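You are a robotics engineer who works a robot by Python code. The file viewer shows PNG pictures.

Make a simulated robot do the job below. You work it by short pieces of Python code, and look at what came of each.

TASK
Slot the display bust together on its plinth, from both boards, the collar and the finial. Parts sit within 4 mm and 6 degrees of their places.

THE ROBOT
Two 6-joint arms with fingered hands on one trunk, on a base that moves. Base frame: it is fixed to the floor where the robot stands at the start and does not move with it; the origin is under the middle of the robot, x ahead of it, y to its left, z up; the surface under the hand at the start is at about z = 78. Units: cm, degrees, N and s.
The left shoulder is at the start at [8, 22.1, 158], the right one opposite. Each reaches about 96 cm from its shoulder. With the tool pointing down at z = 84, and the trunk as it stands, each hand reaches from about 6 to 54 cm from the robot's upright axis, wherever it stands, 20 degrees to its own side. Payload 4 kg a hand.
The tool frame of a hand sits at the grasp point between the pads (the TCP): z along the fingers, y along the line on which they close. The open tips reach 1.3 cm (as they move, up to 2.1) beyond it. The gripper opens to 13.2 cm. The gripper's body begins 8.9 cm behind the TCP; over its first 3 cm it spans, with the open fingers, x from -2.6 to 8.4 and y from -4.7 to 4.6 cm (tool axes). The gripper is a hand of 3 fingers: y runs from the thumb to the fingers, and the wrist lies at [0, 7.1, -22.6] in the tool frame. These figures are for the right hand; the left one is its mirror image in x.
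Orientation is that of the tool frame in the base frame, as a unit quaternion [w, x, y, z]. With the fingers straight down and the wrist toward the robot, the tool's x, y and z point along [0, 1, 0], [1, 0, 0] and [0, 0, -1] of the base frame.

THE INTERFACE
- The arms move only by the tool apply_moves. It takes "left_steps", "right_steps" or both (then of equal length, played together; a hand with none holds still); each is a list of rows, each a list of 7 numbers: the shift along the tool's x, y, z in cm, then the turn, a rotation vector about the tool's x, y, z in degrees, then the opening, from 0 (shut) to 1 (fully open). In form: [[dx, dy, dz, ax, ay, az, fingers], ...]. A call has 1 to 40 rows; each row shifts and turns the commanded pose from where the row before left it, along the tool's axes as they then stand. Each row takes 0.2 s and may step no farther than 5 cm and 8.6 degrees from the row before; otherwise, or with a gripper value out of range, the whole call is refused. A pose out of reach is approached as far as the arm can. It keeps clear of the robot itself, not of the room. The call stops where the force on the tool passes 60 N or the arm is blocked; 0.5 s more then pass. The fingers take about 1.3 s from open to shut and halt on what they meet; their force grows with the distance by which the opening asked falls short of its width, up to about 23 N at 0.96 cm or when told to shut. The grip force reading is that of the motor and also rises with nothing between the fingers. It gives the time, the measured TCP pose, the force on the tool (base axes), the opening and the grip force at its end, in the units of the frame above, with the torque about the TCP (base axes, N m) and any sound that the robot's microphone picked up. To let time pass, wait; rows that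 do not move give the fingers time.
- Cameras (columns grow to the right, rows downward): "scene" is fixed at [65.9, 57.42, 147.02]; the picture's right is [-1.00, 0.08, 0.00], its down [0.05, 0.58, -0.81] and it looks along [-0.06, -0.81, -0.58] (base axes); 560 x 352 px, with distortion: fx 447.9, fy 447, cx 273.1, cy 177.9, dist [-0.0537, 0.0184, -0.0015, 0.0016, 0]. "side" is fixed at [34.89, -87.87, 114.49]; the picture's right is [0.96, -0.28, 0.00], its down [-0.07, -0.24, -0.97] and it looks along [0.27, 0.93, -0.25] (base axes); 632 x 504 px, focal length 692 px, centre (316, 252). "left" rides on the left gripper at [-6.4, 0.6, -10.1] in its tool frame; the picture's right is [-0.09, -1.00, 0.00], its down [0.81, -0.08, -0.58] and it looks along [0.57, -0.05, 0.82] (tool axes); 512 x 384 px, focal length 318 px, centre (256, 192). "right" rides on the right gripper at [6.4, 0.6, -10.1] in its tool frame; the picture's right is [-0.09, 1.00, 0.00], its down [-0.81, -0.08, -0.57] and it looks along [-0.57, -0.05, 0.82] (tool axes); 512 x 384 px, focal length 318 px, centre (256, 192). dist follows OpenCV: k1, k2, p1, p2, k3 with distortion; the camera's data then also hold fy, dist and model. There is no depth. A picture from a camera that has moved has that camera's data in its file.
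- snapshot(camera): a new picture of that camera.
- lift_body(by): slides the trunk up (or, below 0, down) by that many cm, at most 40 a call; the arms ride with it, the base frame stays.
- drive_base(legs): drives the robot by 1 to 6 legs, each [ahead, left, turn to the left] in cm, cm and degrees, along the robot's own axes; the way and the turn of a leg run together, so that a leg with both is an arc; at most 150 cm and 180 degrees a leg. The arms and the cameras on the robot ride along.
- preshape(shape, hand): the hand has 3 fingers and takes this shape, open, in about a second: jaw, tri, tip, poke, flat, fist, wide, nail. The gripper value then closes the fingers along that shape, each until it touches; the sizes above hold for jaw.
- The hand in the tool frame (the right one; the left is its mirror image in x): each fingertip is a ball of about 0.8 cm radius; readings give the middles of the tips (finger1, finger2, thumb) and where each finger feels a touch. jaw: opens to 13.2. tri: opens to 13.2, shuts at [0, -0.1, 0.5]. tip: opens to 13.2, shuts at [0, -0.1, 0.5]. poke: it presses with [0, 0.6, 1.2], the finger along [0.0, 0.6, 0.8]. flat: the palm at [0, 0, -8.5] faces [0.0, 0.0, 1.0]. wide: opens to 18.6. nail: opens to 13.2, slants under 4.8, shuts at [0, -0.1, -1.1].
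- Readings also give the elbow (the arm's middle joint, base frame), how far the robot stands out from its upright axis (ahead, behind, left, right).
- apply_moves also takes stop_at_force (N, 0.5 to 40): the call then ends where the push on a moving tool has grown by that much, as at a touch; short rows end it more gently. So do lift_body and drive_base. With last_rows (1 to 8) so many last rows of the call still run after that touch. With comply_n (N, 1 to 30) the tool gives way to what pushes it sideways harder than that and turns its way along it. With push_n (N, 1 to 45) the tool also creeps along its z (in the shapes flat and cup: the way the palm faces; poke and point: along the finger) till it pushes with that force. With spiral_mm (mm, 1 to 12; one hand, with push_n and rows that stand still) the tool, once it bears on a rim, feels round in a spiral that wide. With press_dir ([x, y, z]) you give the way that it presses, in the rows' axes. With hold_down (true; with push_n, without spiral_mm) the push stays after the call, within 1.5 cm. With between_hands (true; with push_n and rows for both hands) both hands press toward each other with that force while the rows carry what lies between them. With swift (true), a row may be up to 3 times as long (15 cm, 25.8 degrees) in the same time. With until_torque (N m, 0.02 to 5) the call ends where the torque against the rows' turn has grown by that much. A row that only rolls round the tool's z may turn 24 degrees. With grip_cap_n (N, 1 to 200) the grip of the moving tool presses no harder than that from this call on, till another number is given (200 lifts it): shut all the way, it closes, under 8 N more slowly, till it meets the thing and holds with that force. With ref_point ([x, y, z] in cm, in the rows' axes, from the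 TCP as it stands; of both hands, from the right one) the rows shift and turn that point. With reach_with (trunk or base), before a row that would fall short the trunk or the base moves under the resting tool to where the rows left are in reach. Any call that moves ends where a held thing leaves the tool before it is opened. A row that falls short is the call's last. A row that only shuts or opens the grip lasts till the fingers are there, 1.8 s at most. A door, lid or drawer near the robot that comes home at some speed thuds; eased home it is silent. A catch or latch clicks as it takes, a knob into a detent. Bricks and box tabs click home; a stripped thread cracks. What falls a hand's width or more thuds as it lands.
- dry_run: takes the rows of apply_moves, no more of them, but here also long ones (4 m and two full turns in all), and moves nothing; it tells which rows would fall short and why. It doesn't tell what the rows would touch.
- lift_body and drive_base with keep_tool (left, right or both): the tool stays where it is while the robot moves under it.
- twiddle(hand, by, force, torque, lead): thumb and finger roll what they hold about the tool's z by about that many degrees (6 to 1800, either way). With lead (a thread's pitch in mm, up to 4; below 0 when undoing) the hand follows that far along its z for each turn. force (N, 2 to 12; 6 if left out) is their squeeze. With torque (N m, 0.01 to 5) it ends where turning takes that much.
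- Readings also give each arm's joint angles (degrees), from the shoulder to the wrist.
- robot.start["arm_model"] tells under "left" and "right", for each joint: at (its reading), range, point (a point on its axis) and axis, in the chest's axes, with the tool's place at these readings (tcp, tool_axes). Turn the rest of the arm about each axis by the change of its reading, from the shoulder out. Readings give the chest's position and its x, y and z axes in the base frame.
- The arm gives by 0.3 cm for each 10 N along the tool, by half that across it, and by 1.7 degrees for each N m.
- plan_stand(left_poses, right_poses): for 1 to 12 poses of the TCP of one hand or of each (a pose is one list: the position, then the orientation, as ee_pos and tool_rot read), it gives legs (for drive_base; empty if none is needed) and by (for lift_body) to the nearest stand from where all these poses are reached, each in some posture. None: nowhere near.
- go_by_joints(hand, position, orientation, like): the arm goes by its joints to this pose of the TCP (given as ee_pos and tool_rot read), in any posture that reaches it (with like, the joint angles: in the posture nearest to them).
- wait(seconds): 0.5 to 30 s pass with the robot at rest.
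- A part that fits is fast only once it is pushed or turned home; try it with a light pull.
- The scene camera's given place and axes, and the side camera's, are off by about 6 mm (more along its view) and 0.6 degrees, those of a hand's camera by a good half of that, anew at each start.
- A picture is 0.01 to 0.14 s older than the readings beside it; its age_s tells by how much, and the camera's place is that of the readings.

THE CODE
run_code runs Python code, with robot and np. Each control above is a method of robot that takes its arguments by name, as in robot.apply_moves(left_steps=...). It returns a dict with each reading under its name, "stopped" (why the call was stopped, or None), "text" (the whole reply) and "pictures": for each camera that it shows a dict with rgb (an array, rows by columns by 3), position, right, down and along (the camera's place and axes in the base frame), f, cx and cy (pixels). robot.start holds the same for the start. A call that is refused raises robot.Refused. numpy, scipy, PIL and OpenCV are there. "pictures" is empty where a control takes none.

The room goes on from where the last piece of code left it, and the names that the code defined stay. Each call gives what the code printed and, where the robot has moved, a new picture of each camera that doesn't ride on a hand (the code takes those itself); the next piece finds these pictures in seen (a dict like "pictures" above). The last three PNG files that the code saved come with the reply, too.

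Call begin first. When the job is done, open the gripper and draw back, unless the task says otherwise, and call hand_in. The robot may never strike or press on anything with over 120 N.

Request:
begin()

```text
The code runs in /workdir/runs/start0.
time_s: 0.0
left_ee_pos: [68.15, 12.87, 109.26]
left_tool_rot: [0.0, 0.707, 0.707, -0.001]
left_ft_force: [0.3, 0.2, 0.0]
left_moment: [0.01, 0.0, -0.03]
left_width: 13.18
left_finger_force: 0.0
left_shape: jaw
left_fingertips: [[-1.17, 7.43, 0.45], [1.17, 7.43, 0.52], [-0.01, -7.39, 0.43]]
left_joint angles: [-7.8, 62.6, 0.0, 13.2, 5.5, -115.2, 8.4]
left_elbow: [42.5, 17.43, 144.05]
right_ee_pos: [61.4, -31.03, 98.51]
right_tool_rot: [-0.001, 0.707, 0.707, 0.0]
right_ft_force: [-0.1, 0.6, -0.7]
right_moment: [0.03, 0.0, -0.01]
right_width: 13.18
right_finger_force: 0.0
right_shape: jaw
right_fingertips: [[1.22, 7.46, 0.46], [-1.17, 7.34, 0.49], [-0.05, -7.54, 0.39]]
right_joint angles: [8.5, 42.5, 0.0, 34.2, -6.0, -116.1, -9.2]
right_elbow: [35.94, -26.38, 133.14]
trunk travel left (down, up): [-83.3, 0.7]
robot x, y, heading: [0.19, 0.11, 0.2]
stands out: [81.0, 29.0, 30.1, 35.5]
chest position: [0.62, -0.06, 157.97]
chest axes: [[1.0, 0.0, -0.004], [0.0, 1.0, 0.0005], [0.004, -0.0005, 1.0]]
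at 0 s; pictures: scene, side
```

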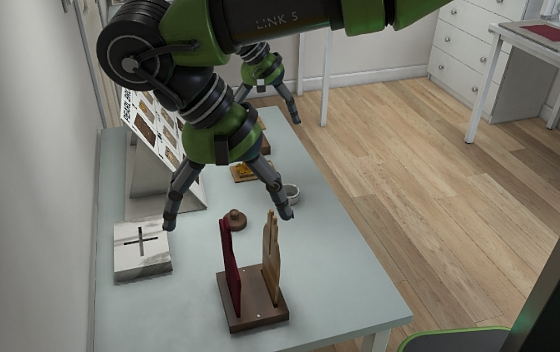

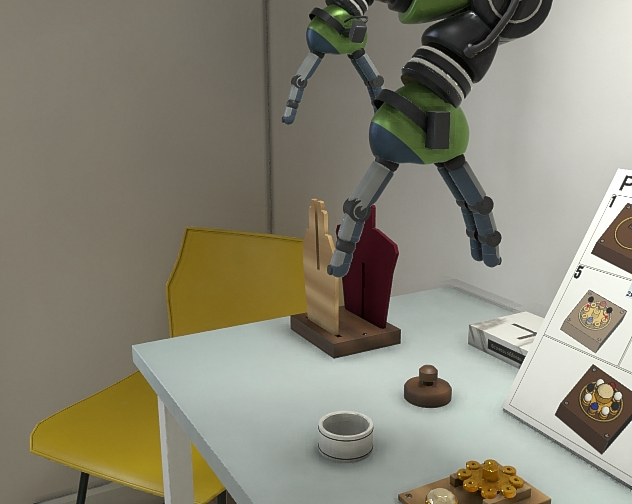

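```python
from PIL import Image
import numpy as np, cv2
print(robot.start.keys())
def save(p,name,s=2):
    im=Image.fromarray(p['rgb']); im=im.resize((im.width*s,im.height*s),Image.LANCZOS); im.save(name)
P={}
for c in ['left','right','scene','side']:
    r=robot.snapshot(camera=c); P[c]=r['pictures'][c]
    print(c,{k:v for k,v in P[c].items() if k!='rgb'})
save(P['left'],'l.png');save(P['right'],'r.png');save(P['scene'],'s.png',3)
print(robot.start['arm_model'])
```

```text
dict_keys(['stopped', 'text', 'time_s', 'left_ee_pos', 'left_tool_rot', 'left_ft_force', 'left_moment', 'left_width', 'left_finger_force', 'left_shape', 'left_fingertips', 'left_joint angles', 'left_elbow', 'right_ee_pos', 'right_tool_rot', 'right_ft_force', 'right_moment', 'right_width', 'right_finger_force', 'right_shape', 'right_fingertips', 'right_joint angles', 'right_elbow', 'trunk travel left (down, up)', 'robot x, y, heading', 'stands out', 'chest position', 'chest axes', 'pictures', 'arm_model'])
left {'position': array([ 68.81,   6.3 , 119.27]), 'right': array([-9.957e-01, -9.310e-02, -7.000e-04]), 'down': array([-0.0766,  0.8151,  0.5742]), 'along': array([-0.0529,  0.5717, -0.8188]), 'f': 317.7, 'cx': 256.0, 'cy': 192.0, 'age_s': 0.028}
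right {'position': array([ 61.95, -24.68, 108.57]), 'right': array([ 0.9957, -0.0929, -0.0022]), 'down': array([-0.0748, -0.815 ,  0.5746]), 'along': array([-0.0552, -0.5719, -0.8185]), 'f': 317.7, 'cx': 256.0, 'cy': 192.0, 'age_s': 0.029}
scene {'position': array([ 65.9 ,  57.42, 147.02]), 'right': array([-0.9969,  0.0784,  0.    ]), 'down': array([ 0.0458,  0.5829, -0.8112]), 'along': array([-0.0636, -0.8087, -0.5847]), 'f': 447.9, 'cx': 273.1, 'cy': 177.9, 'fy': 447.0, 'dist': array([-0.0537,  0.0184, -0.0015,  0.0016,  0.    ]), 'model': 'radial', 'age_s': 0.028}
side {'position': array([ 34.89, -87.87, 114.49]), 'right': array([ 0.9598, -0.2808,  0.    ]), 'down': array([-0.0691, -0.236 , -0.9693]), 'along': array([ 0.2722,  0.9303, -0.2459]), 'f': 692.4, 'cx': 316.0, 'cy': 252.0, 'age_s': 0.032}
{'left': {'at': [-7.8, 62.59, 0.0, 13.24, 5.51, -115.2, 8.36], 'range': [[-107.0, 107.0], [-66.0, 124.0], [0.0, 0.0], [2.0, 147.0], [-164.0, 164.0], [-115.0, 115.0], [-172.0, 172.0]], 'point': [[7.33, 22.17, 10.39], [7.37, 22.17, 0.03], [17.28, 20.81, -5.11], [42.14, 17.4, -13.72], [51.75, 16.09, -20.04], [74.12, 13.02, -25.64], [69.66, 13.02, -31.04]], 'axis': [[-0.004, 0.0005, 1.0], [-0.1357, -0.9907, 0.0], [0.0, 0.0, 0.0], [-0.1357, -0.9907, 0.0], [-0.9616, 0.1317, 0.2409], [-0.1122, -0.9893, 0.0932], [0.6362, 0.0005, 0.7716]], 'slides': [False, False, False, False, False, False, False], 'tcp': [67.24, 13.01, -48.26], 'tool_axes': [[0.0, 1.0, -0.0007], [1.0, 0.0, 0.0086], [0.0086, -0.0007, -1.0]]}, 'right': {'at': [8.49, 42.54, 0.0, 34.18, -6.04, -116.13, -9.21], 'range': [[-107.0, 107.0], [-66.0, 124.0], [0.0, 0.0], [2.0, 147.0], [-164.0, 164.0], [-115.0, 115.0], [-172.0, 172.0]], 'point': [[7.33, -21.99, 10.42], [7.37, -22.0, 0.06], [14.92, -23.13, -8.2], [35.31, -26.17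, -24.9], [45.0, -27.61, -31.07], [67.41, -30.96, -36.32], [62.95, -30.96, -41.71]], 'axis': [[0.004, -0.0005, -1.0], [-0.1476, -0.989, -0.0001], [0.0, 0.0, 0.0], [-0.1476, -0.989, -0.0001], [0.9635, -0.1438, -0.2259], [-0.1233, -0.9871, 0.1024], [-0.6377, -0.0003, -0.7703]], 'slides': [False, False, False, False, False, False, False], 'tcp': [60.49, -30.97, -58.93], 'tool_axes': [[0.0, 1.0, -0.0004], [1.0, 0.0, 0.0066], [0.0066, -0.0004, -1.0]]}}
at 0 s; pictures: l.png, r.png, s.png
```

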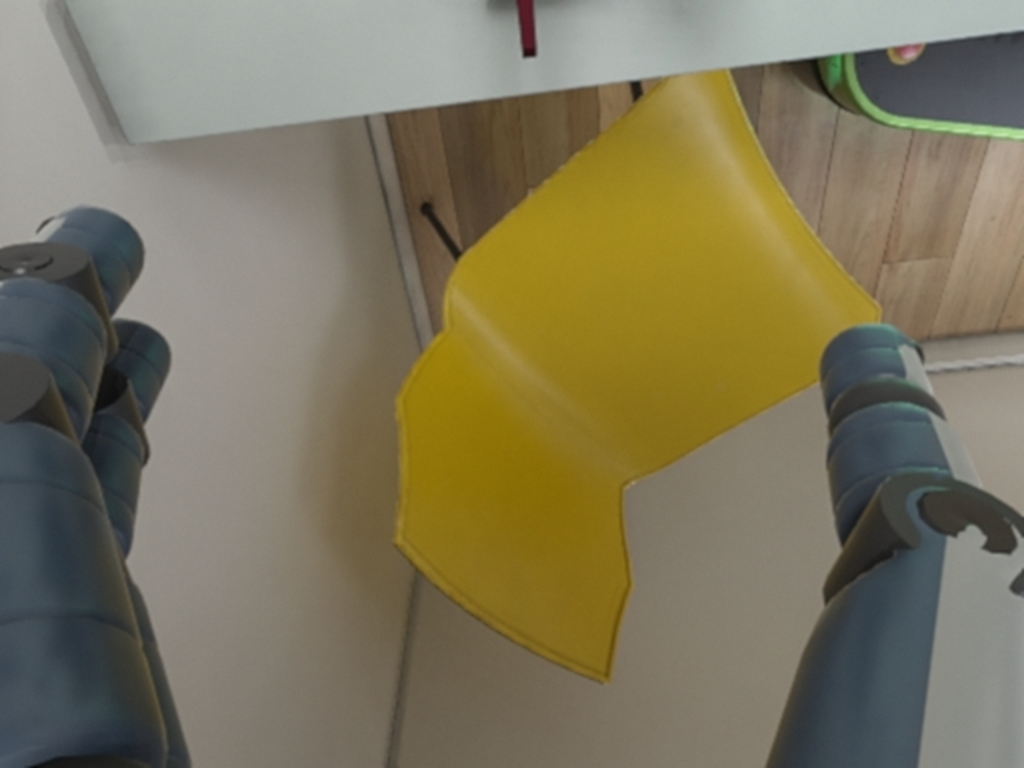

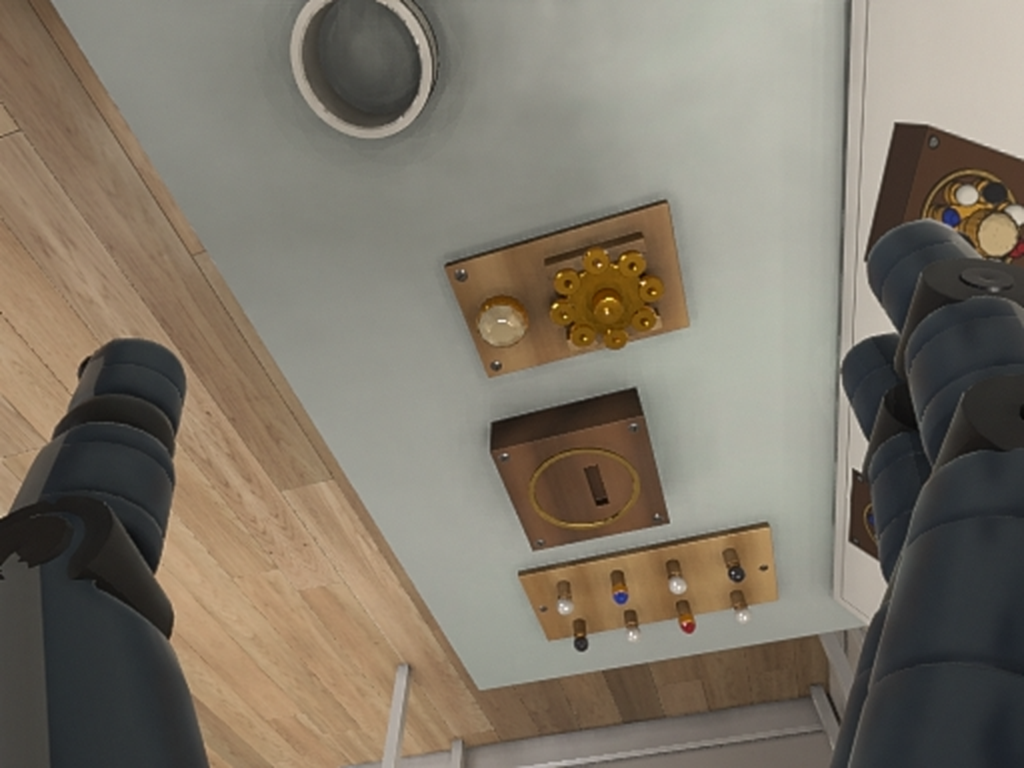

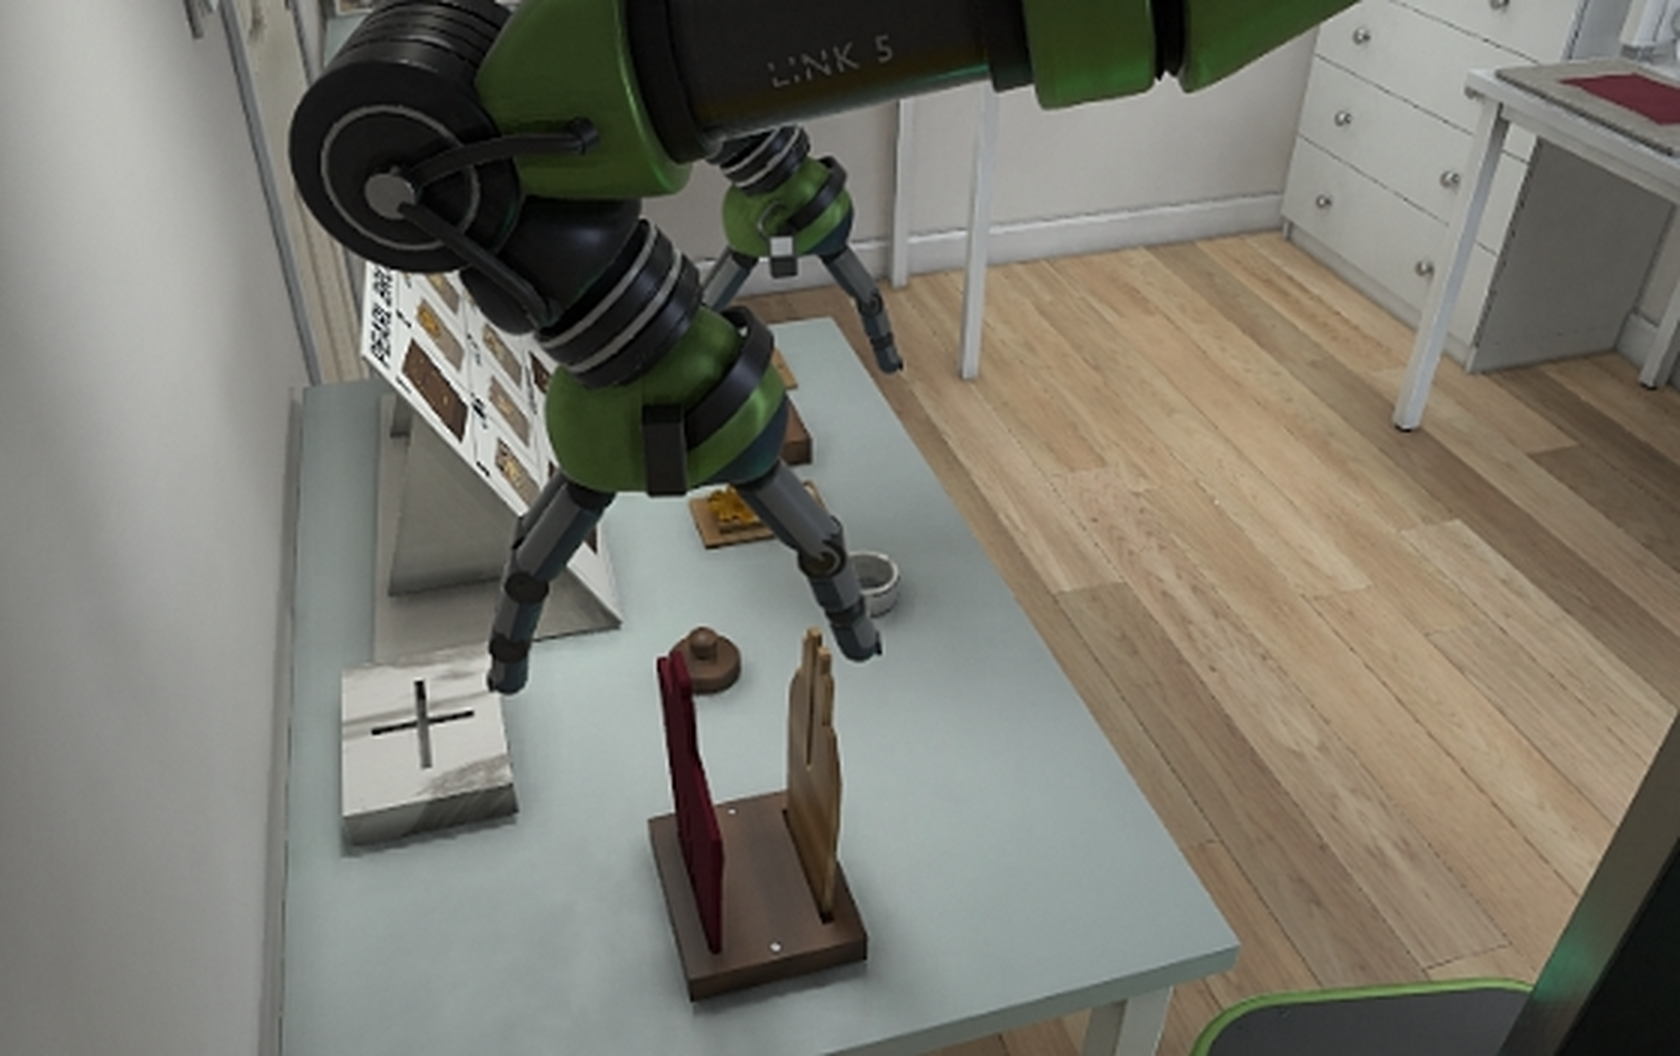

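```python
from scipy.spatial.transform import Rotation as Rot
def crop(p,box,name,s=4):
    im=Image.fromarray(p['rgb']).crop(box); im=im.resize((im.width*s,im.height*s),Image.BICUBIC); im.save(name)
def ray(p,u,v):
    fx=p['f']; fy=p.get('fy',fx)
    if 'dist' in p:
        K=np.array([[fx,0,p['cx']],[0,fy,p['cy']],[0,0,1]])
        x,y=cv2.undistortPoints(np.array([[[u,v]]],float),K,np.array(p['dist'],float))[0,0]
    else: x,y=(u-p['cx'])/fx,(v-p['cy'])/fy
    d=np.array(p['along'])+x*np.array(p['right'])+y*np.array(p['down'])
    return np.array(p['position'],float),d/np.linalg.norm(d)
def onz(p,u,v,z):
    o,d=ray(p,u,v); return o+d*(z-o[2])/d[2]
def proj(p,X):
    X=np.atleast_2d(np.array(X,float))-p['position']
    c=np.stack([X@p['right'],X@p['down'],X@p['along']],1)
    fx=p['f']; fy=p.get('fy',fx)
    K=np.array([[fx,0,p['cx']],[0,fy,p['cy']],[0,0,1]])
    return cv2.projectPoints(c,np.zeros(3),np.zeros(3),K,np.array(p.get('dist',np.zeros(5)),float))[0][:,0]
def tri(obs):
    A=np.zeros((3,3));b=np.zeros(3)
    for p,u,v in obs:
        o,d=ray(p,u,v);M=np.eye(3)-np.outer(d,d);A+=M;b+=M@o
    X=np.linalg.solve(A,b)
    return X,[np.round(proj(p,X)[0]-[u,v],1) for p,u,v in obs]
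np.set_printoptions(precision=2,suppress=True,linewidth=150)
crop(P['side'],(270,180,560,480),'a.png',4)
crop(P['scene'],(100,170,320,345),'b.png',6)
s=P['scene'];d=P['side']
print('finial',tri([(s,234.5,211),(d,428,368)]))
print('collar',tri([(s,289,190),(d,345.5,421)]))
print('wood top',tri([(s,271,210),(d,316,200)]))
for uv in [(114,224),(166,218),(172,261),(114,273),(141,240)]: print(onz(s,*uv,81))
for uv in [(216,274),(265,264),(289,311),(230,326)]: print(onz(s,*uv,80.5))
for uv in [(412,315),(278,106),(100,129),(95,350)]: print(onz(s,*uv,78))
```

```text
finial (array([ 68.31, -20.37,  81.94]), [array([0.9, 0.4]), array([ 1.8, -0.6])])
collar (array([ 55.32, -28.39,  81.15]), [array([-0.1, -0. ]), array([-0.4,  0.1])])
wood top (array([61.16, -0.12, 98.56]), [array([3.4, 0.9]), array([ 4.3, -0.9])])
[ 95.35 -19.13  81.  ]
[ 83.97 -20.35  81.  ]
[81.27 -6.89 81.  ]
[92.37 -4.43 81.  ]
[ 88.5  -13.52  81.  ]
[72.38 -3.22 80.5 ]
[62.61 -5.16 80.5 ]
[59.04  6.68 80.5 ]
[69.67  9.09 80.5 ]
[36.08  7.61 78.  ]
[ 53.46 -79.62  78.  ]
[110.56 -68.48  78.  ]
[93.3  10.67 78.  ]
at 0 s; pictures: a.png, b.png
```

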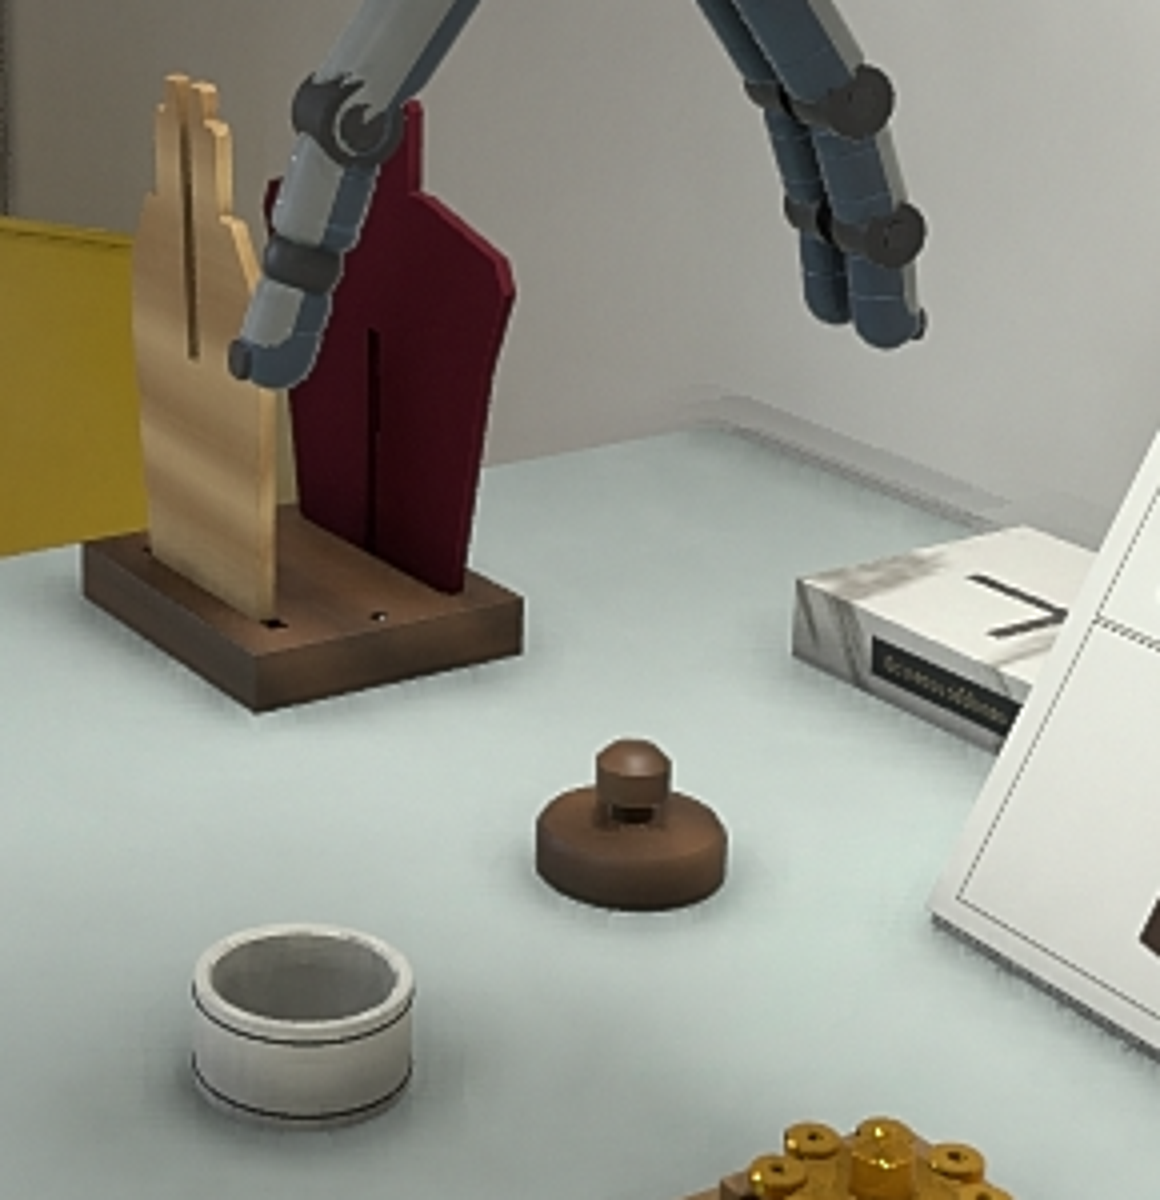

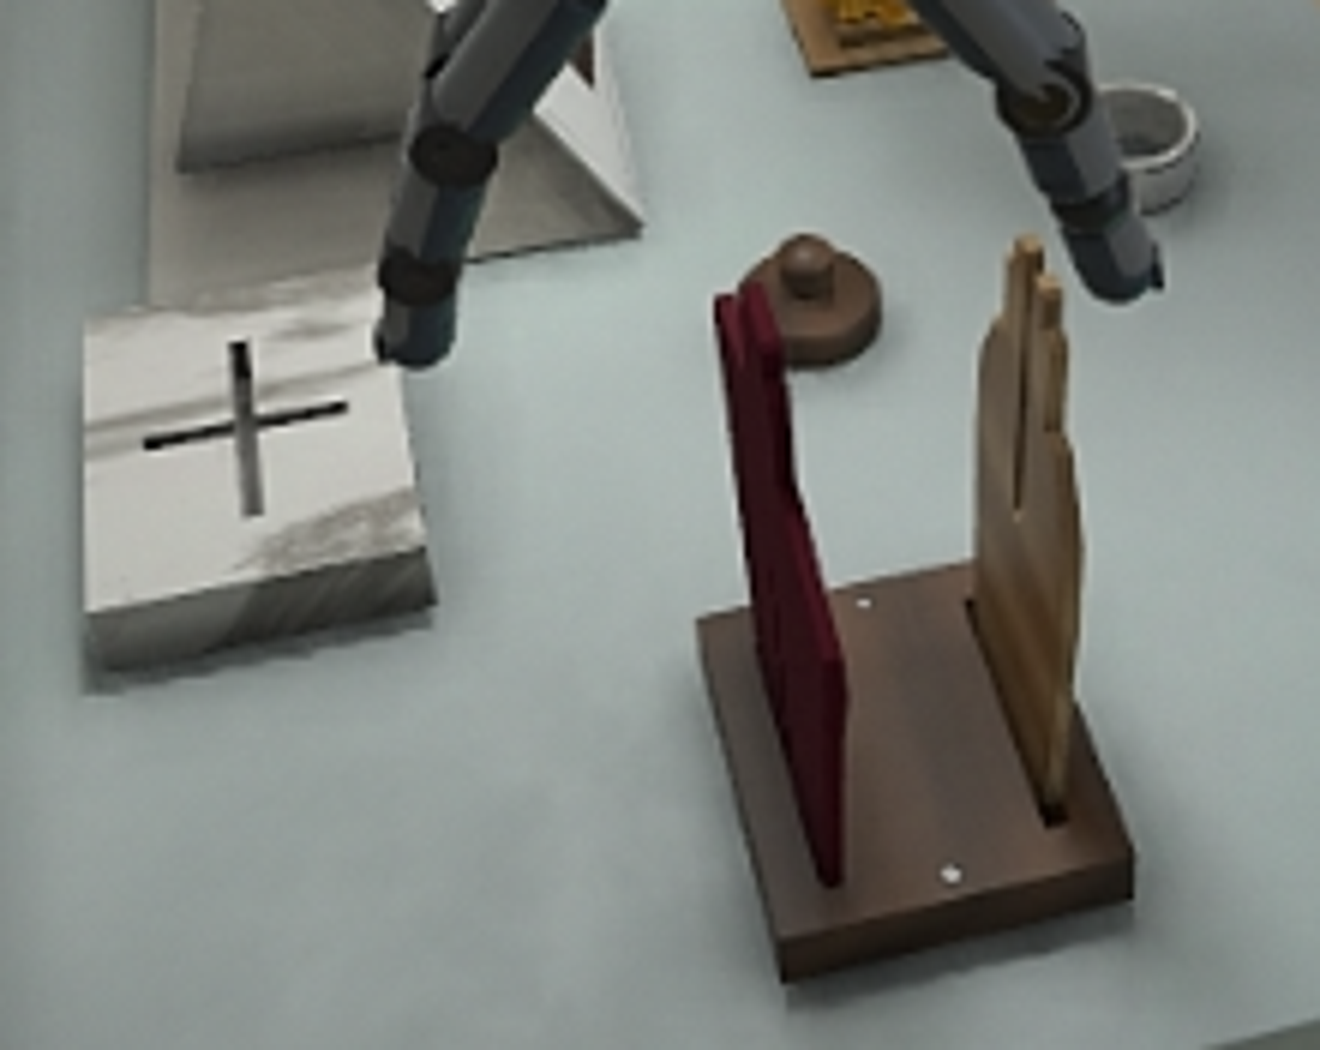

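```python
from scipy.optimize import least_squares
ST={'r':robot.start}
def upd(r):
    ST['r']={**ST['r'],**r}; return r
def q2R(q): q=np.array(q,float); return Rot.from_quat([q[1],q[2],q[3],q[0]]).as_matrix()
def R2q(R): x,y,z,w=Rot.from_matrix(R).as_quat(); return [float(w),float(x),float(y),float(z)]
def pose(h): r=ST['r']; return np.array(r[h+'_ee_pos'],float),q2R(r[h+'_tool_rot'])
def Rz(a): return Rot.from_euler('z',a,degrees=True).as_matrix()
def Rv(v): return Rot.from_rotvec(np.radians(v)).as_matrix()
def Rdown(yaw,ax=0,ay=0):
    return Rz(yaw)@np.array([[0,1,0],[1,0,0],[0,0,-1.]])@Rv([ax,0,0])@Rv([0,ay,0])
AM=robot.start['arm_model']
def fk(h,q,allp=False):
    m=AM[h]; R=np.eye(3); t=np.zeros(3); pts=[]
    for i in range(7):
        p=np.array(m['point'][i]); pts.append(R@p+t)
        a=np.array(m['axis'][i],float)
        if np.linalg.norm(a)<.5: continue
        Ri=Rv(a/np.linalg.norm(a)*(q[i]-m['at'][i]))
        t=t+R@(p-Ri@p); R=R@Ri
    P_=R@np.array(m['tcp'])+t; R_=R@np.array(m['tool_axes']).T
    return (P_,R_,pts) if allp else (P_,R_)
def chest(): 
    r=ST['r']; return np.array(r['chest position'],float),np.array(r['chest axes'],float).T
def ik(h,p,R,q0=None,ch=None):
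    c,C=ch if ch is not None else chest()
    pc=C.T@(np.array(p)-c); Rc=C.T@R
    rg=np.array(AM[h]['range']); idx=[0,1,3,4,5,6]
    q0=np.array(q0 if q0 is not None else ST['r'][h+'_joint angles'],float)
    def f(x):
        q=np.zeros(7);q[idx]=x; P_,R_=fk(h,q)
        return np.r_[P_-pc,20*Rot.from_matrix(Rc.T@R_).as_rotvec()]
    s=least_squares(f,np.clip(q0[idx],rg[idx,0]+.1,rg[idx,1]-.1),bounds=(rg[idx,0],rg[idx,1]),max_nfev=60)
    q=np.zeros(7);q[idx]=s.x
    return q,np.linalg.norm(s.fun)
print(fk('left',AM['left']['at']), ik('left',*pose('left')))
# base corner
for uv in [(415,30),(440,60),(505,66)]:
    for z in (20,30): print(uv,z,onz(P['left'],*uv,z))
for uv in [(400,345),(412,331),(500,328)]:
    for z in (20,30): print(uv,z,onz(P['scene'],*uv,z))
print('leg',onz(P['scene'],378,333,74))
```

```text
(array([ 67.24,  13.01, -48.26]), array([[ 0.  ,  1.  ,  0.01],
       [ 1.  ,  0.  , -0.  ],
       [-0.  ,  0.01, -1.  ]])) (array([  -7.79,   63.11,    0.  ,   12.11,    5.56, -114.  ,    8.24]), np.float64(0.4283797443524616))
(415, 30) 20 [23.09 16.07 20.  ]
(415, 30) 30 [27.69 15.09 30.  ]
(440, 60) 20 [12.71 23.11 20.  ]
(440, 60) 30 [18.36 21.42 30.  ]
(505, 66) 20 [-7.31 22.94 20.  ]
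(505, 66) 30 [ 0.36 21.26 30.  ]
(400, 345) 20 [ 18.67 -23.15  20.  ]
(400, 345) 30 [ 22.38 -16.81  30.  ]
(412, 331) 20 [ 13.1  -27.97  20.  ]
(412, 331) 30 [ 17.26 -21.25  30.  ]
(500, 328) 20 [-16.76 -26.37  20.  ]
(500, 328) 30 [-10.25 -19.77  30.  ]
leg [42.13  8.19 74.  ]
at 0 s; pictures: none, as the robot has not moved
```

```python
def chs(x,y,hd,z): return np.array([x,y,z]),Rz(hd)
def scan(h,p,ch,yaws,q0=None):
    out=[]
    for sgn in (1,-1):
        q=np.array(AM[h]['at'])
        for yaw in yaws:
            q,e=ik(h,p,Rdown(11+sgn*yaw),q,ch)
            out.append((11+sgn*yaw,q.round(0),round(e,1)))
    return out
import time
t=time.time()
for h in ('left','right'):
  for name,p in (('plinth',(88.5,-13.5,97)),('rack',(66,2,95))):
    print(h,name)
    for o in scan(h,p,chs(17,-22,11,150),[0,45,90,135,180]): print('  ',o)
print(time.time()-t)
```

```text
left plinth
   (11, array([-21.,  61.,   0.,  12.,  14., -97.,  20.]), np.float64(6.8))
   (56, array([-18.,  60.,   0.,  12.,  35., -84.,  55.]), np.float64(4.7))
   (101, array([-18.,  59.,   0.,  12.,  43., -62.,  90.]), np.float64(1.4))
   (146, array([-21.,  64.,   0.,   2.,  29., -34., 136.]), np.float64(1.0))
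   (191, array([-18.,  62.,   0.,   2.,  19., -25., 172.]), np.float64(7.5))
   (11, array([-21.,  61.,   0.,  12.,  14., -97.,  20.]), np.float64(6.8))
   (-34, array([-25.,  61.,   0.,  12., -13., -97., -19.]), np.float64(6.8))
   (-79, array([-28.,  60.,   0.,  12., -34., -84., -55.]), np.float64(4.7))
   (-124, array([-29.,  59.,   0.,  12., -43., -63., -89.]), np.float64(1.5))
   (-169, array([ -26.,   64.,    0.,    2.,  -30.,  -34., -134.]), np.float64(1.0))
left rack
   (11, array([  -9.,   58.,    0.,    2.,    6., -114.,    8.]), np.float64(6.3))
   (56, array([  -3.,   57.,    0.,    2.,   29., -105.,   44.]), np.float64(7.8))
   (101, array([  0.,  56.,   0.,   2.,  43., -88.,  78.]), np.float64(10.8))
   (146, array([ -2.,  56.,   0.,   2.,  36., -65., 120.]), np.float64(14.2))
   (191, array([ -5.,  57.,   0.,   2.,  11., -52., 172.]), np.float64(16.0))
   (11, array([  -9.,   58.,    0.,    2.,    6., -114.,    8.]), np.float64(6.3))
   (-34, array([ -15.,   58.,    0.,    2.,  -20., -110.,  -29.]), np.float64(6.9))
   (-79, array([-19.,  57.,   0.,   2., -38., -97., -63.]), np.float64(9.3))
   (-124, array([-20.,  56.,   0.,   2., -43., -76., -99.]), np.float64(12.8))
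   (-169, array([ -13.,   57.,    0.,    2.,  -13.,  -54., -160.]), np.float64(15.4))
right plinth
   (11, array([ -13.,   61.,    0.,   12.,    9., -102.,   13.]), np.float64(4.8))
   (56, array([-17.,  61.,   0.,  12., -18., -99., -26.]), np.float64(4.4))
   (101, array([-20.,  60.,   0.,  12., -37., -84., -62.]), np.float64(2.0))
   (146, array([-20.,  63.,   0.,   2., -44., -58., -93.]), np.float64(1.1))
   (191, array([ -16.,   63.,    0.,    2.,  -19.,  -35., -151.]), np.float64(3.5))
   (11, array([ -13.,   61.,    0.,   12.,    9., -102.,   13.]), np.float64(4.8))
   (-34, array([-10.,  60.,   0.,  12.,  32., -91.,  50.]), np.float64(3.1))
   (-79, array([ -9.,  63.,   0.,   4.,  44., -67.,  81.]), np.float64(0.0))
   (-124, array([-11.,  63.,   0.,   2.,  34., -42., 125.]), np.float64(2.9))
   (-169, array([-11.,  63.,   0.,   2.,  14., -31., 172.]), np.float64(6.4))
right rack
   (11, array([ -35.,   50.,    0.,   27.,   23., -110.,   36.]), np.float64(0.0))
   (56, array([ -39.,   57.,    0.,   12.,   -4., -109.,   -6.]), np.float64(0.4))
   (101, array([-44.,  62.,   0.,   2., -28., -95., -41.]), np.float64(0.8))
   (146, array([-46.,  61.,   0.,   2., -42., -78., -74.]), np.float64(3.8))
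   (191, array([ -45.,   60.,    0.,    2.,  -38.,  -54., -115.]), np.float64(7.1))
   (11, array([ -35.,   50.,    0.,   27.,   23., -110.,   36.]), np.float64(0.0))
   (-34, array([-32.,  36.,   0.,  53.,  39., -98.,  79.]), np.float64(0.0))
   (-79, array([-33.,  25.,   0.,  71.,  34., -75., 120.]), np.float64(0.0))
   (-124, array([-38.,  20.,   0.,  78.,   6., -59., 172.]), np.float64(0.0))
   (-169, array([-29.,  16.,   0.,  78.,  20., -48., 172.]), np.float64(14.0))
1.4344944953918457
at 0 s; pictures: none, as the robot has not moved
```

```python
def scan(h,p,ch,yaws,hd=11):
    out=[]
    for sgn in (1,-1):
        q=np.array(AM[h]['at'])
        for yaw in yaws:
            q=q.copy(); q[1]=40;q[3]=60
            q,e=ik(h,p,Rdown(hd+sgn*yaw),q,ch)
            if not(sgn==-1 and yaw==0): out.append((hd+sgn*yaw,q.round(0),float(round(e,1))))
    return out
for st in [(26,-22,11,140)]:
 for h in ('left','right'):
  for name,p in (('plinth',(88.5,-13.5,95)),('plinth hi',(88.5,-13.5,116)),('rack',(66,2,95))):
    print(st,h,name)
    for o in scan(h,p,chs(*st),[0,45,90,135,180]): print('  ',*o)
```

```text
(26, -22, 11, 140) left plinth
   11 [ -22.   70.    0.    2.   15. -110.   23.] 0.3
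   56 [ -19.   46.    0.   52.   39. -112.   74.] 0.0
   101 [-19.  35.   0.  71.  38. -91. 115.] 0.0
   146 [-22.  29.   0.  82.  15. -74. 158.] 0.0
   191 [-20.  26.   0.  84.   7. -68. 172.] 10.6
   -34 [ -27.   71.    0.    2.  -12. -111.  -19.] 0.2
   -79 [ -31.   47.    0.   49.  -37. -114.  -70.] 0.0
   -124 [ -31.   36.    0.   69.  -39.  -93. -110.] 0.0
   -169 [ -28.   29.    0.   81.  -18.  -75. -153.] 0.0
(26, -22, 11, 140) left plinth hi
   11 [ -24.   85.    0.    2.   19. -115.   35.] 8.7
   56 [ -18.   52.    0.   70.   52. -115.  100.] 7.4
   101 [ -19.   49.    0.   83.   41. -111.  131.] 0.0
   146 [ -22.   44.    0.   93.   15. -100.  165.] 0.0
   191 [ -28.   43.    0.   96.  -15. -100.  172.] 10.1
   -34 [ -26.   85.    0.    2.  -15. -115.  -29.] 9.2
   -79 [ -32.   53.    0.   67.  -52. -115.  -96.] 8.5
   -124 [ -31.   50.    0.   82.  -43. -113. -128.] 0.0
   -169 [ -28.   44.    0.   93.  -18. -100. -161.] 0.0
(26, -22, 11, 140) left rack
   11 [ -10.  -13.    0.  124.    8. -115.   15.] 13.8
   56 [  -4.   -5.    0.  121.   37. -115.   73.] 8.6
   101 [   1.    2.    0.  119.   45. -115.  111.] 0.0
   146 [ -2.  -5.   0. 127.  26. -91. 145.] 0.0
   191 [ -3.  -9.   0. 130.   8. -80. 172.] 5.2
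   -34 [ -12.   -9.    0.  122.  -27. -115.  -51.] 11.6
   -79 [ -19.   -0.    0.  119.  -45. -115.  -96.] 3.8
   -124 [ -20.   -2.    0.  124.  -36. -100. -129.] 0.0
   -169 [ -12.   -7.    0.  130.   -8.  -83. -170.] 0.0
(26, -22, 11, 140) right plinth
   11 [ -16.   70.    0.    2.   11. -114.   17.] 1.8
   56 [ -21.   70.    0.    2.  -16. -113.  -25.] 2.0
   101 [ -25.   40.    0.   63.  -40. -115.  -79.] 0.2
   146 [ -25.   30.    0.   79.  -37.  -93. -118.] 0.0
   191 [ -21.   24.    0.   89.  -14.  -76. -160.] 0.0
   -34 [ -13.   42.    0.   57.   38. -115.   72.] 1.8
   -79 [-12.  32.   0.  76.  39. -97. 111.] 0.0
   -124 [-15.  25.   0.  88.  19. -78. 152.] 0.0
   -169 [-14.  22.   0.  90.   6. -72. 172.] 8.5
(26, -22, 11, 140) right plinth hi
   11 [ -18.   84.    0.    2.   15. -115.   29.] 11.6
   56 [ -19.   85.    0.    2.  -20. -115.  -39.] 10.7
   101 [ -27.   45.    0.   84.  -56. -115. -105.] 8.1
   146 [ -25.   45.    0.   91.  -41. -114. -135.] 0.0
   191 [ -21.   41.    0.  100.  -13. -103. -167.] 0.0
   -34 [ -10.   44.    0.   84.   57. -115.  100.] 10.0
   -79 [ -11.   46.    0.   89.   45. -115.  129.] 0.8
   -124 [ -15.   41.    0.   99.   19. -104.  161.] 0.0
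   -169 [ -22.   41.    0.  102.  -13. -103.  172.] 8.0
(26, -22, 11, 140) right rack
   11 [ -42.   26.    0.   81.   35. -115.   63.] 7.9
   56 [ -46.   67.    0.    2.    1. -115.    1.] 6.2
   101 [ -50.   26.    0.   81.  -34. -115.  -60.] 8.3
   146 [ -54.   26.    0.   86.  -43. -112.  -98.] 0.0
   191 [ -52.   19.    0.   98.  -30.  -89. -135.] 0.0
   -34 [ -39.   26.    0.   86.   43. -111.  100.] 0.0
   -79 [-40.  18.   0.  98.  30. -88. 137.] 0.0
   -124 [-44.  15.   0. 103.   6. -77. 172.] 2.9
   -169 [-36.  10.   0. 105.  11. -69. 172.] 17.5
at 0 s; pictures: none, as the robot has not moved
```

```python
from scipy.spatial.transform import Slerp
GR={'left':1.0,'right':1.0}
def mkrows(h,way,g=None,ds=3.5,da=7.0,start=None):
    p0,R0=start if start is not None else pose(h); rows=[]
    g=GR[h] if g is None else g
    for p1,R1 in way:
        p1=np.array(p1,float)
        rv=Rot.from_matrix(R0.T@R1).as_rotvec()
        n=int(max(1,np.ceil(np.linalg.norm(p1-p0)/ds),np.ceil(np.degrees(np.linalg.norm(rv))/da)))
        Rc=R0
        for i in range(n):
            rows.append([*(Rc.T@((p1-p0)/n)),*np.degrees(rv/n),g])
            Rc=Rc@Rot.from_rotvec(rv/n).as_matrix()
        p0,R0=p1,R1
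    return [[float(x) for x in r] for r in rows]
def yawof(R): return np.degrees(np.arctan2(R[1,1],R[0,1]))
def show(h,r=None):
    r=r or ST['r']; p,R=pose(h)
    print(h,'p',p,'yaw %.1f'%yawof(R),'z',R[:,2].round(3),'F',r[h+'_ft_force'],'M',r[h+'_moment'],'w',r[h+'_width'],'gf',r[h+'_finger_force'],'q',r[h+'_joint angles'],'stop',r.get('stopped'))
def go(h,way,g=None,ds=3.5,da=7.0,quiet=False,**kw):
    if g is not None: GR[h]=g
    rows=mkrows(h,way,None,ds,da)
    for i in range(0,len(rows),40):
        r=upd(robot.apply_moves(**{h+'_steps':rows[i:i+40]},**kw))
        if r['stopped']: break
    if not quiet:
        show(h); print('   err',pose(h)[0]-np.array(way[-1][0]),np.degrees(Rot.from_matrix(pose(h)[1]@way[-1][1].T).as_rotvec()))
    return r
def dry(h,way,ds=3.5,da=7.0):
    rows=mkrows(h,way,None,ds,da)
    if len(rows)>40: rows=mkrows(h,way,None,ds*3,da*3)
    r=robot.dry_run(**{h+'_steps':rows}); print(r['text'][:600]); return r
PICS={}
def snap(c,name=None,s=2):
    r=robot.snapshot(camera=c); p=dict(r['pictures'][c]); 
    if c in('left','right'):
        if c+'_ee_pos' in r: upd({k:v for k,v in r.items() if k not in('stopped','pictures')})
        p['tool']=pose(c)
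    p['cam']=c
    if name: PICS[name]=p; save(p,name+'.png',s)
    return p
way=[((58,-31,108),Rdown(0)),((52,-31,110),Rdown(-85))]
dry('right',way)
```

```text
right hand would fall short: row 1, 2, 3, 4, 5, 6, 7, 8, 9, 10, 11, 12, 13, 15 (row 1: joint 5 at its end (1 is at the shoulder); short by 3.4 cm and 0.0 degrees; no clear posture reaches the last pose from here; it does with the base -10.0 cm ahead and 0.0 to the left; it does with the tool turned by [1.0, -15.0, 0.0] degrees about the base axes; with reach_with the robot looks for a place from which the rows are in reach)
right fingertips at the last pose, as now bent (base frame): [[53.5, -38.2, 109.7], [51.1, -38.4, 109.7], [51.0, -23.5, 109.7]]
at 0 s; pictures: scene, side
```

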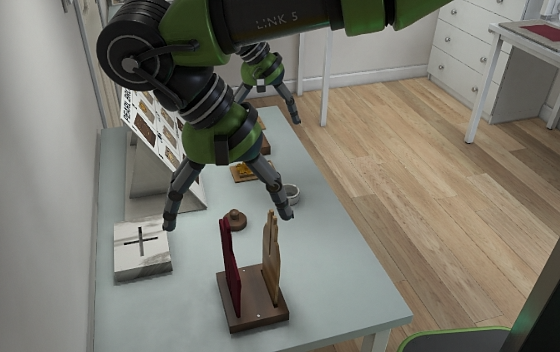

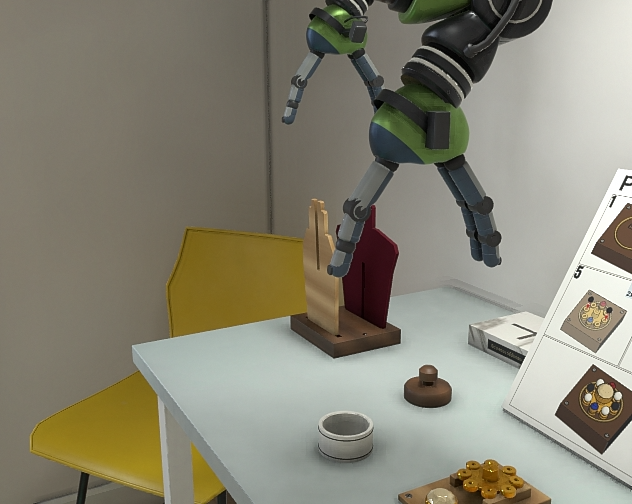

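```python
def chk(h,way,q0=None,start=None,ch=None,verbose=True):
    p0,R0=start if start is not None else pose(h); q=np.array(q0 if q0 is not None else ST['r'][h+'_joint angles'],float); worst=0
    for p1,R1 in way:
        p1=np.array(p1,float); rv=Rot.from_matrix(R0.T@R1).as_rotvec()
        n=int(max(1,np.ceil(np.linalg.norm(p1-p0)/6),np.ceil(np.degrees(np.linalg.norm(rv))/15))); es=[]
        for i in range(1,n+1):
            q=q.copy(); q[3]=max(q[3],25)
            q,e=ik(h,p0+(p1-p0)*i/n,R0@Rot.from_rotvec(rv*i/n).as_matrix(),q,ch); es.append(e)
        if verbose: print('  ',p1,q.round(0),'maxerr %.1f'%max(es))
        worst=max(worst,max(es)); p0,R0=p1,R1
    return worst,q
way=[((61,-31,97),Rdown(-40)),((57,-31,99),Rdown(-85))]
w,_=chk('right',way)
r=dry('right',way)
```

```text
[ 61. -31.  97.] [  13.   43.    0.   30.   18. -109.   27.] maxerr 0.0
   [ 57. -31.  99.] [  18.   23.    0.   68.   38. -105.   73.] maxerr 0.0
every row is in reach
right fingertips at the last pose, as now bent (base frame): [[58.5, -38.2, 98.8], [56.1, -38.4, 98.8], [56.0, -23.5, 98.8]]
at 0 s; pictures: scene, side
```

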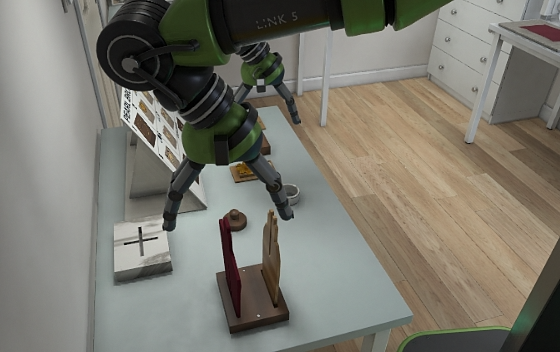

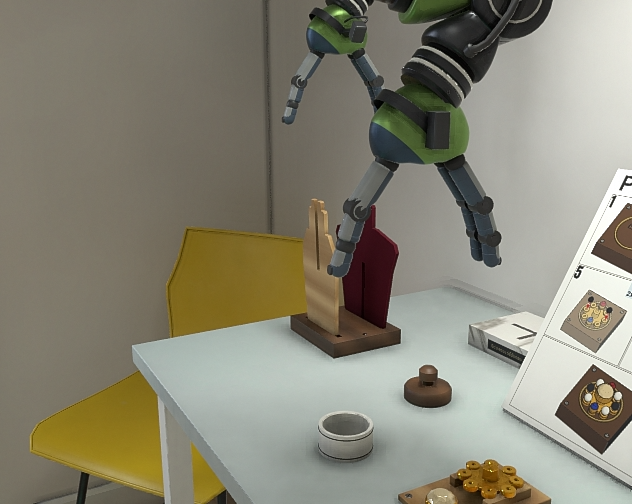

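```python
go('right',way)
snap('right','r1')
way=[((52,-31,101),Rdown(-88,0,-20))]
print(Rdown(-88,0,-20)[:,2])
chk('right',way)
```

```text
right p [ 56.62 -30.89  99.25] yaw -85.0 z [ 0. -0. -1.] F [-0.3, 0.0, -0.1] M [0.02, -0.01, -0.01] w 13.18 gf 0.2 q [17.9, 21.1, 0.0, 71.3, 38.0, -106.2, 73.5] stop None
   err [-0.38  0.11  0.25] [-0.11 -0.    0.04]
[-0.34 -0.01 -0.94]
   [ 52. -31. 101.] [  17.   27.    0.   62.   36. -115.   88.] maxerr 0.7
at 4 s; pictures: scene, side, r1.png
```

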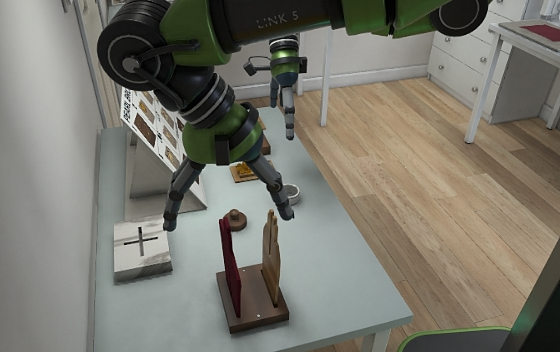

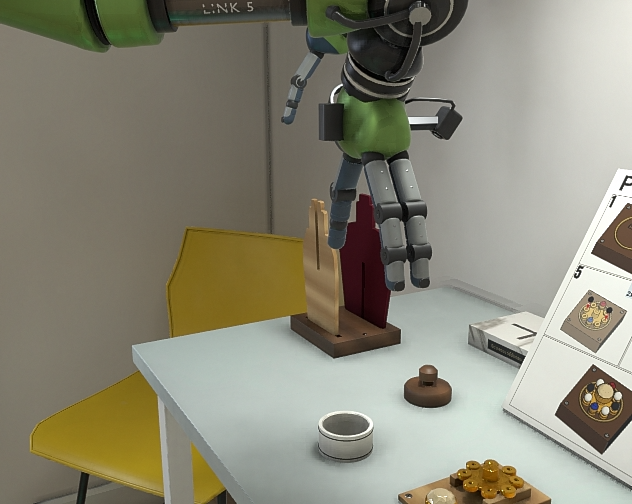

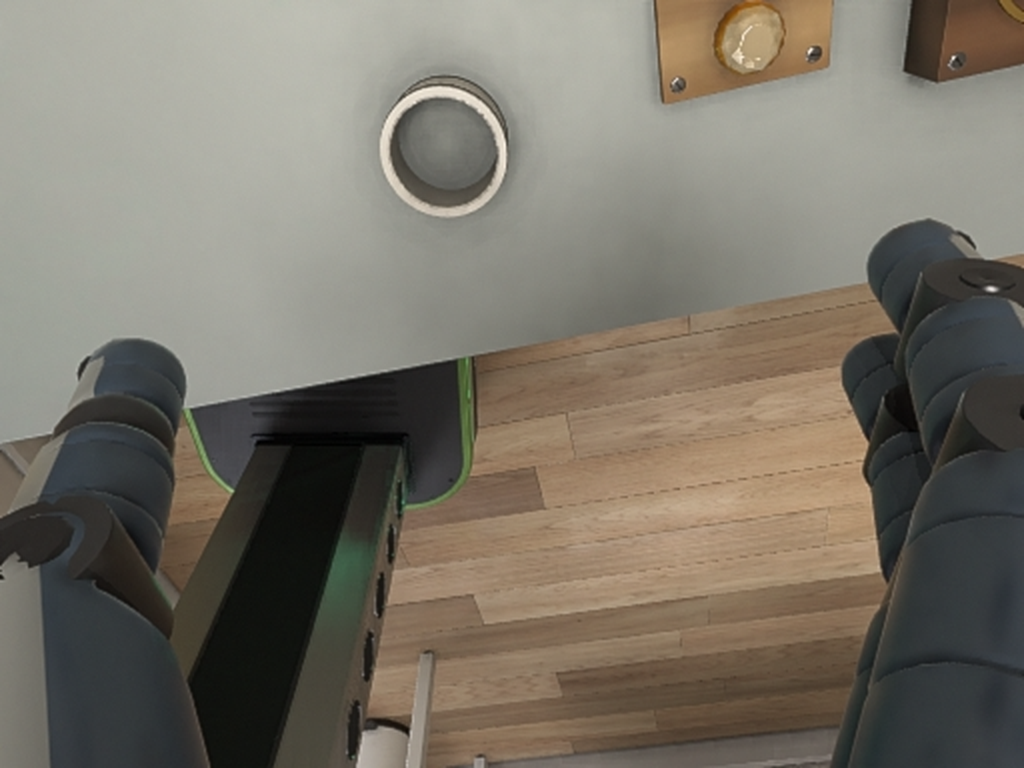

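```python
p=PICS['r1']
for uv in [(128,220),(203,220),(236,182),(235,235),(95,206),(105,235)]:
    print(uv,[onz(p,*uv,z)[:2] for z in (20,25,30,35)])
for uv in [(0,222),(236,178),(511,127)]: print(onz(p,*uv,78))
d=P['side']
print('table corner',tri([(P['scene'],412.5,315),(d,132.5,346)]))
for uv in [(160,400),(190,430),(165,503),(191,503)]:
    o,dd=ray(d,*uv); print(uv,[ (o+dd*(y-o[1])/dd[1]) for y in (0,5)])
print(ST['r']['stands out'],ST['r']['robot x, y, heading'])
```

```text
(128, 220) [array([-11.67,  16.11]), array([-7.47, 13.47]), array([-3.28, 10.84]), array([0.92, 8.21])]
(203, 220) [array([-11.91, -11.31]), array([ -7.7 , -12.41]), array([ -3.49, -13.51]), array([  0.72, -14.61])]
(236, 182) [array([  4.63, -24.1 ]), array([  7.91, -24.48]), array([ 11.19, -24.87]), array([ 14.48, -25.25])]
(235, 235) [array([-19.44, -22.7 ]), array([-14.81, -23.16]), array([-10.17, -23.62]), array([ -5.54, -24.08])]
(95, 206) [array([-5.12, 26.24]), array([-1.29, 23.04]), array([ 2.54, 19.84]), array([ 6.37, 16.63])]
(105, 235) [array([-18.99,  26.58]), array([-14.38,  23.36]), array([-9.78, 20.14]), array([-5.17, 16.92])]
[36.82  2.08 78.  ]
[ 43.28 -28.56  78.  ]
[ 49.42 -57.87  78.  ]
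table corner (array([35.75,  7.29, 77.55]), [array([ 0.2, -0. ]), array([0.3, 0.1])])
(160, 400) [array([38.73,  0.  , 72.28]), array([38.95,  5.  , 69.87])]
(190, 430) [array([42.5 ,  0.  , 67.24]), array([42.94,  5.  , 64.55])]
(165, 503) [array([38.56,  0.  , 56.56]), array([38.77,  5.  , 53.26])]
(191, 503) [array([42.14,  0.  , 55.88]), array([42.55,  5.  , 52.54])]
[81.0, 29.0, 30.1, 43.9] [0.19, 0.11, 0.2]
at 4 s; pictures: none, as the robot has not moved
```

```python
TH=11.6
U=np.array([np.cos(np.radians(TH)),np.sin(np.radians(TH)),0]);V=np.array([-U[1],U[0],0]);Z=np.array([0,0,1.])
def T(u,v,z): return U*u+V*v+Z*z
def uvz(p): return np.array([np.dot(p,U),np.dot(p,V),p[2]])
def best(h,p,R,ch):
    b=None
    for q7 in (-120,0,120):
        q,e=ik(h,p,R,[0,30,0,70,0,-80,q7],ch)
        if b is None or e<b[1]: b=(q,e)
        if e<.05: break
    return b
need=[('wood',T(62,-11,93),-166),('woodhi',T(62,-11,103),-166),('redhi',T(68.5,-11,118),-166),('pl-79',T(84,-31,94),-78),('pl-79hi',T(84,-31,102),-78),('pl-169',T(84,-31,94),-168),('pl-169hi',T(84,-31,118),-168),('collar',T(48.5,-39,80),-168),('finial',T(63,-34,82),-168)]
for ub,zc in [(20,158),(20,148),(26,158),(26,148),(31,158)]:
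    ch=(T(ub+.6,-36,zc),Rz(TH)); print(ub,zc)
    for n,p,yaw in need:
        q,e=best('left',p,Rdown(yaw),ch); print('    ',n,q.round(0),round(e,1))
```

```text
20 158
     wood [  7. -17.   0. 104.   6. -47. 172.] 0.6
     woodhi [  8. -17.   0. 120.   6. -64. 172.] 1.0
     redhi [  7.   2.   0. 129.   6. -91. 172.] 2.2
     pl-79 [-23.  49.   0.  12. 144.  80. 126.] 1.2
     pl-79hi [ -23.   41.    0.   42.  -37. -100.  -67.] 0.0
     pl-169 [ -19.   24.    0.   58.  -18.  -45. -152.] 0.0
     pl-169hi [ -19.   27.    0.   93.  -13.  -83. -163.] 0.0
     collar [-62.  -7.   0.  72. -45. -54. -94.] 0.0
     finial [ -36.    0.    0.   68.  -36.  -40. -122.] 0.0
20 148
     wood [  8. -17.   0. 120.   6. -64. 172.] 1.0
     woodhi [  8. -12.   0. 134.   7. -82. 172.] 1.5
     redhi [   4.   14.    0.  135.    1. -110.  172.] 2.6
     pl-79 [ -23.   40.    0.   47.  -37. -103.  -70.] 0.0
     pl-79hi [ -23.   39.    0.   62.  -40. -114.  -79.] 0.0
     pl-169 [ -19.   22.    0.   78.  -14.  -62. -158.] 0.0
     pl-169hi [ -19.   35.    0.   99.  -13.  -96. -166.] 0.0
     collar [ -62.  -13.    0.   96.  -38.  -67. -107.] 0.0
     finial [ -36.   -5.    0.   92.  -27.  -56. -134.] 0.0
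26 158
     wood [  8. -26.   0. 110.   5. -45. 172.] 0.2
     woodhi [  9. -27.   0. 127.   6. -61. 172.] 0.5
     redhi [  8.  -7.   0. 139.   6. -92. 172.] 1.9
     pl-79 [-26.  32.   0.  44. -35. -95. -61.] 0.0
     pl-79hi [ -26.   28.    0.   64.  -37. -108.  -71.] 0.0
     pl-169 [ -22.   13.    0.   73.  -18.  -50. -150.] 0.0
     pl-169hi [ -22.   19.    0.  106.  -14.  -87. -162.] 0.0
     collar [-74. -11.   0.  75. -45. -61. -85.] 0.0
     finial [ -43.   -7.    0.   76.  -39.  -45. -115.] 0.0
26 148
     wood [  9. -27.   0. 127.   6. -61. 172.] 0.5
     woodhi [ 10. -22.   0. 142.   7. -80. 172.] 0.9
     redhi [   5.    8.    0.  146.    1. -114.  172.] 2.5
     pl-79 [ -26.   28.    0.   67.  -38. -111.  -73.] 0.0
     pl-79hi [ -26.   28.    0.   80.  -42. -115.  -83.] 2.4
     pl-169 [ -22.   13.    0.   90.  -15.  -66. -156.] 0.0
     pl-169hi [ -22.   28.    0.  111.  -14. -102. -165.] 0.0
     collar [-74. -17.   0.  99. -40. -74. -97.] 0.0
     finial [ -43.  -12.    0.   98.  -31.  -59. -127.] 0.0
31 158
     wood [  9. -33.   0. 114.   7. -42. 170.] 0.0
     woodhi [  9. -35.   0. 132.   5. -58. 172.] 0.0
     redhi [ 10. -15.   0. 146.   7. -91. 172.] 1.4
     pl-79 [ -28.   22.    0.   60.  -35. -102.  -63.] 0.0
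     pl-79hi [ -28.   20.    0.   76.  -38. -113.  -72.] 0.0
     pl-169 [ -24.    6.    0.   83.  -20.  -53. -148.] 0.0
     pl-169hi [ -24.   13.    0.  115.  -16.  -91. -161.] 0.0
     collar [-85. -12.   0.  77. -43. -68. -77.] 0.0
     finial [ -50.  -12.    0.   81.  -41.  -49. -107.] 0.0
at 4 s; pictures: none, as the robot has not moved
```

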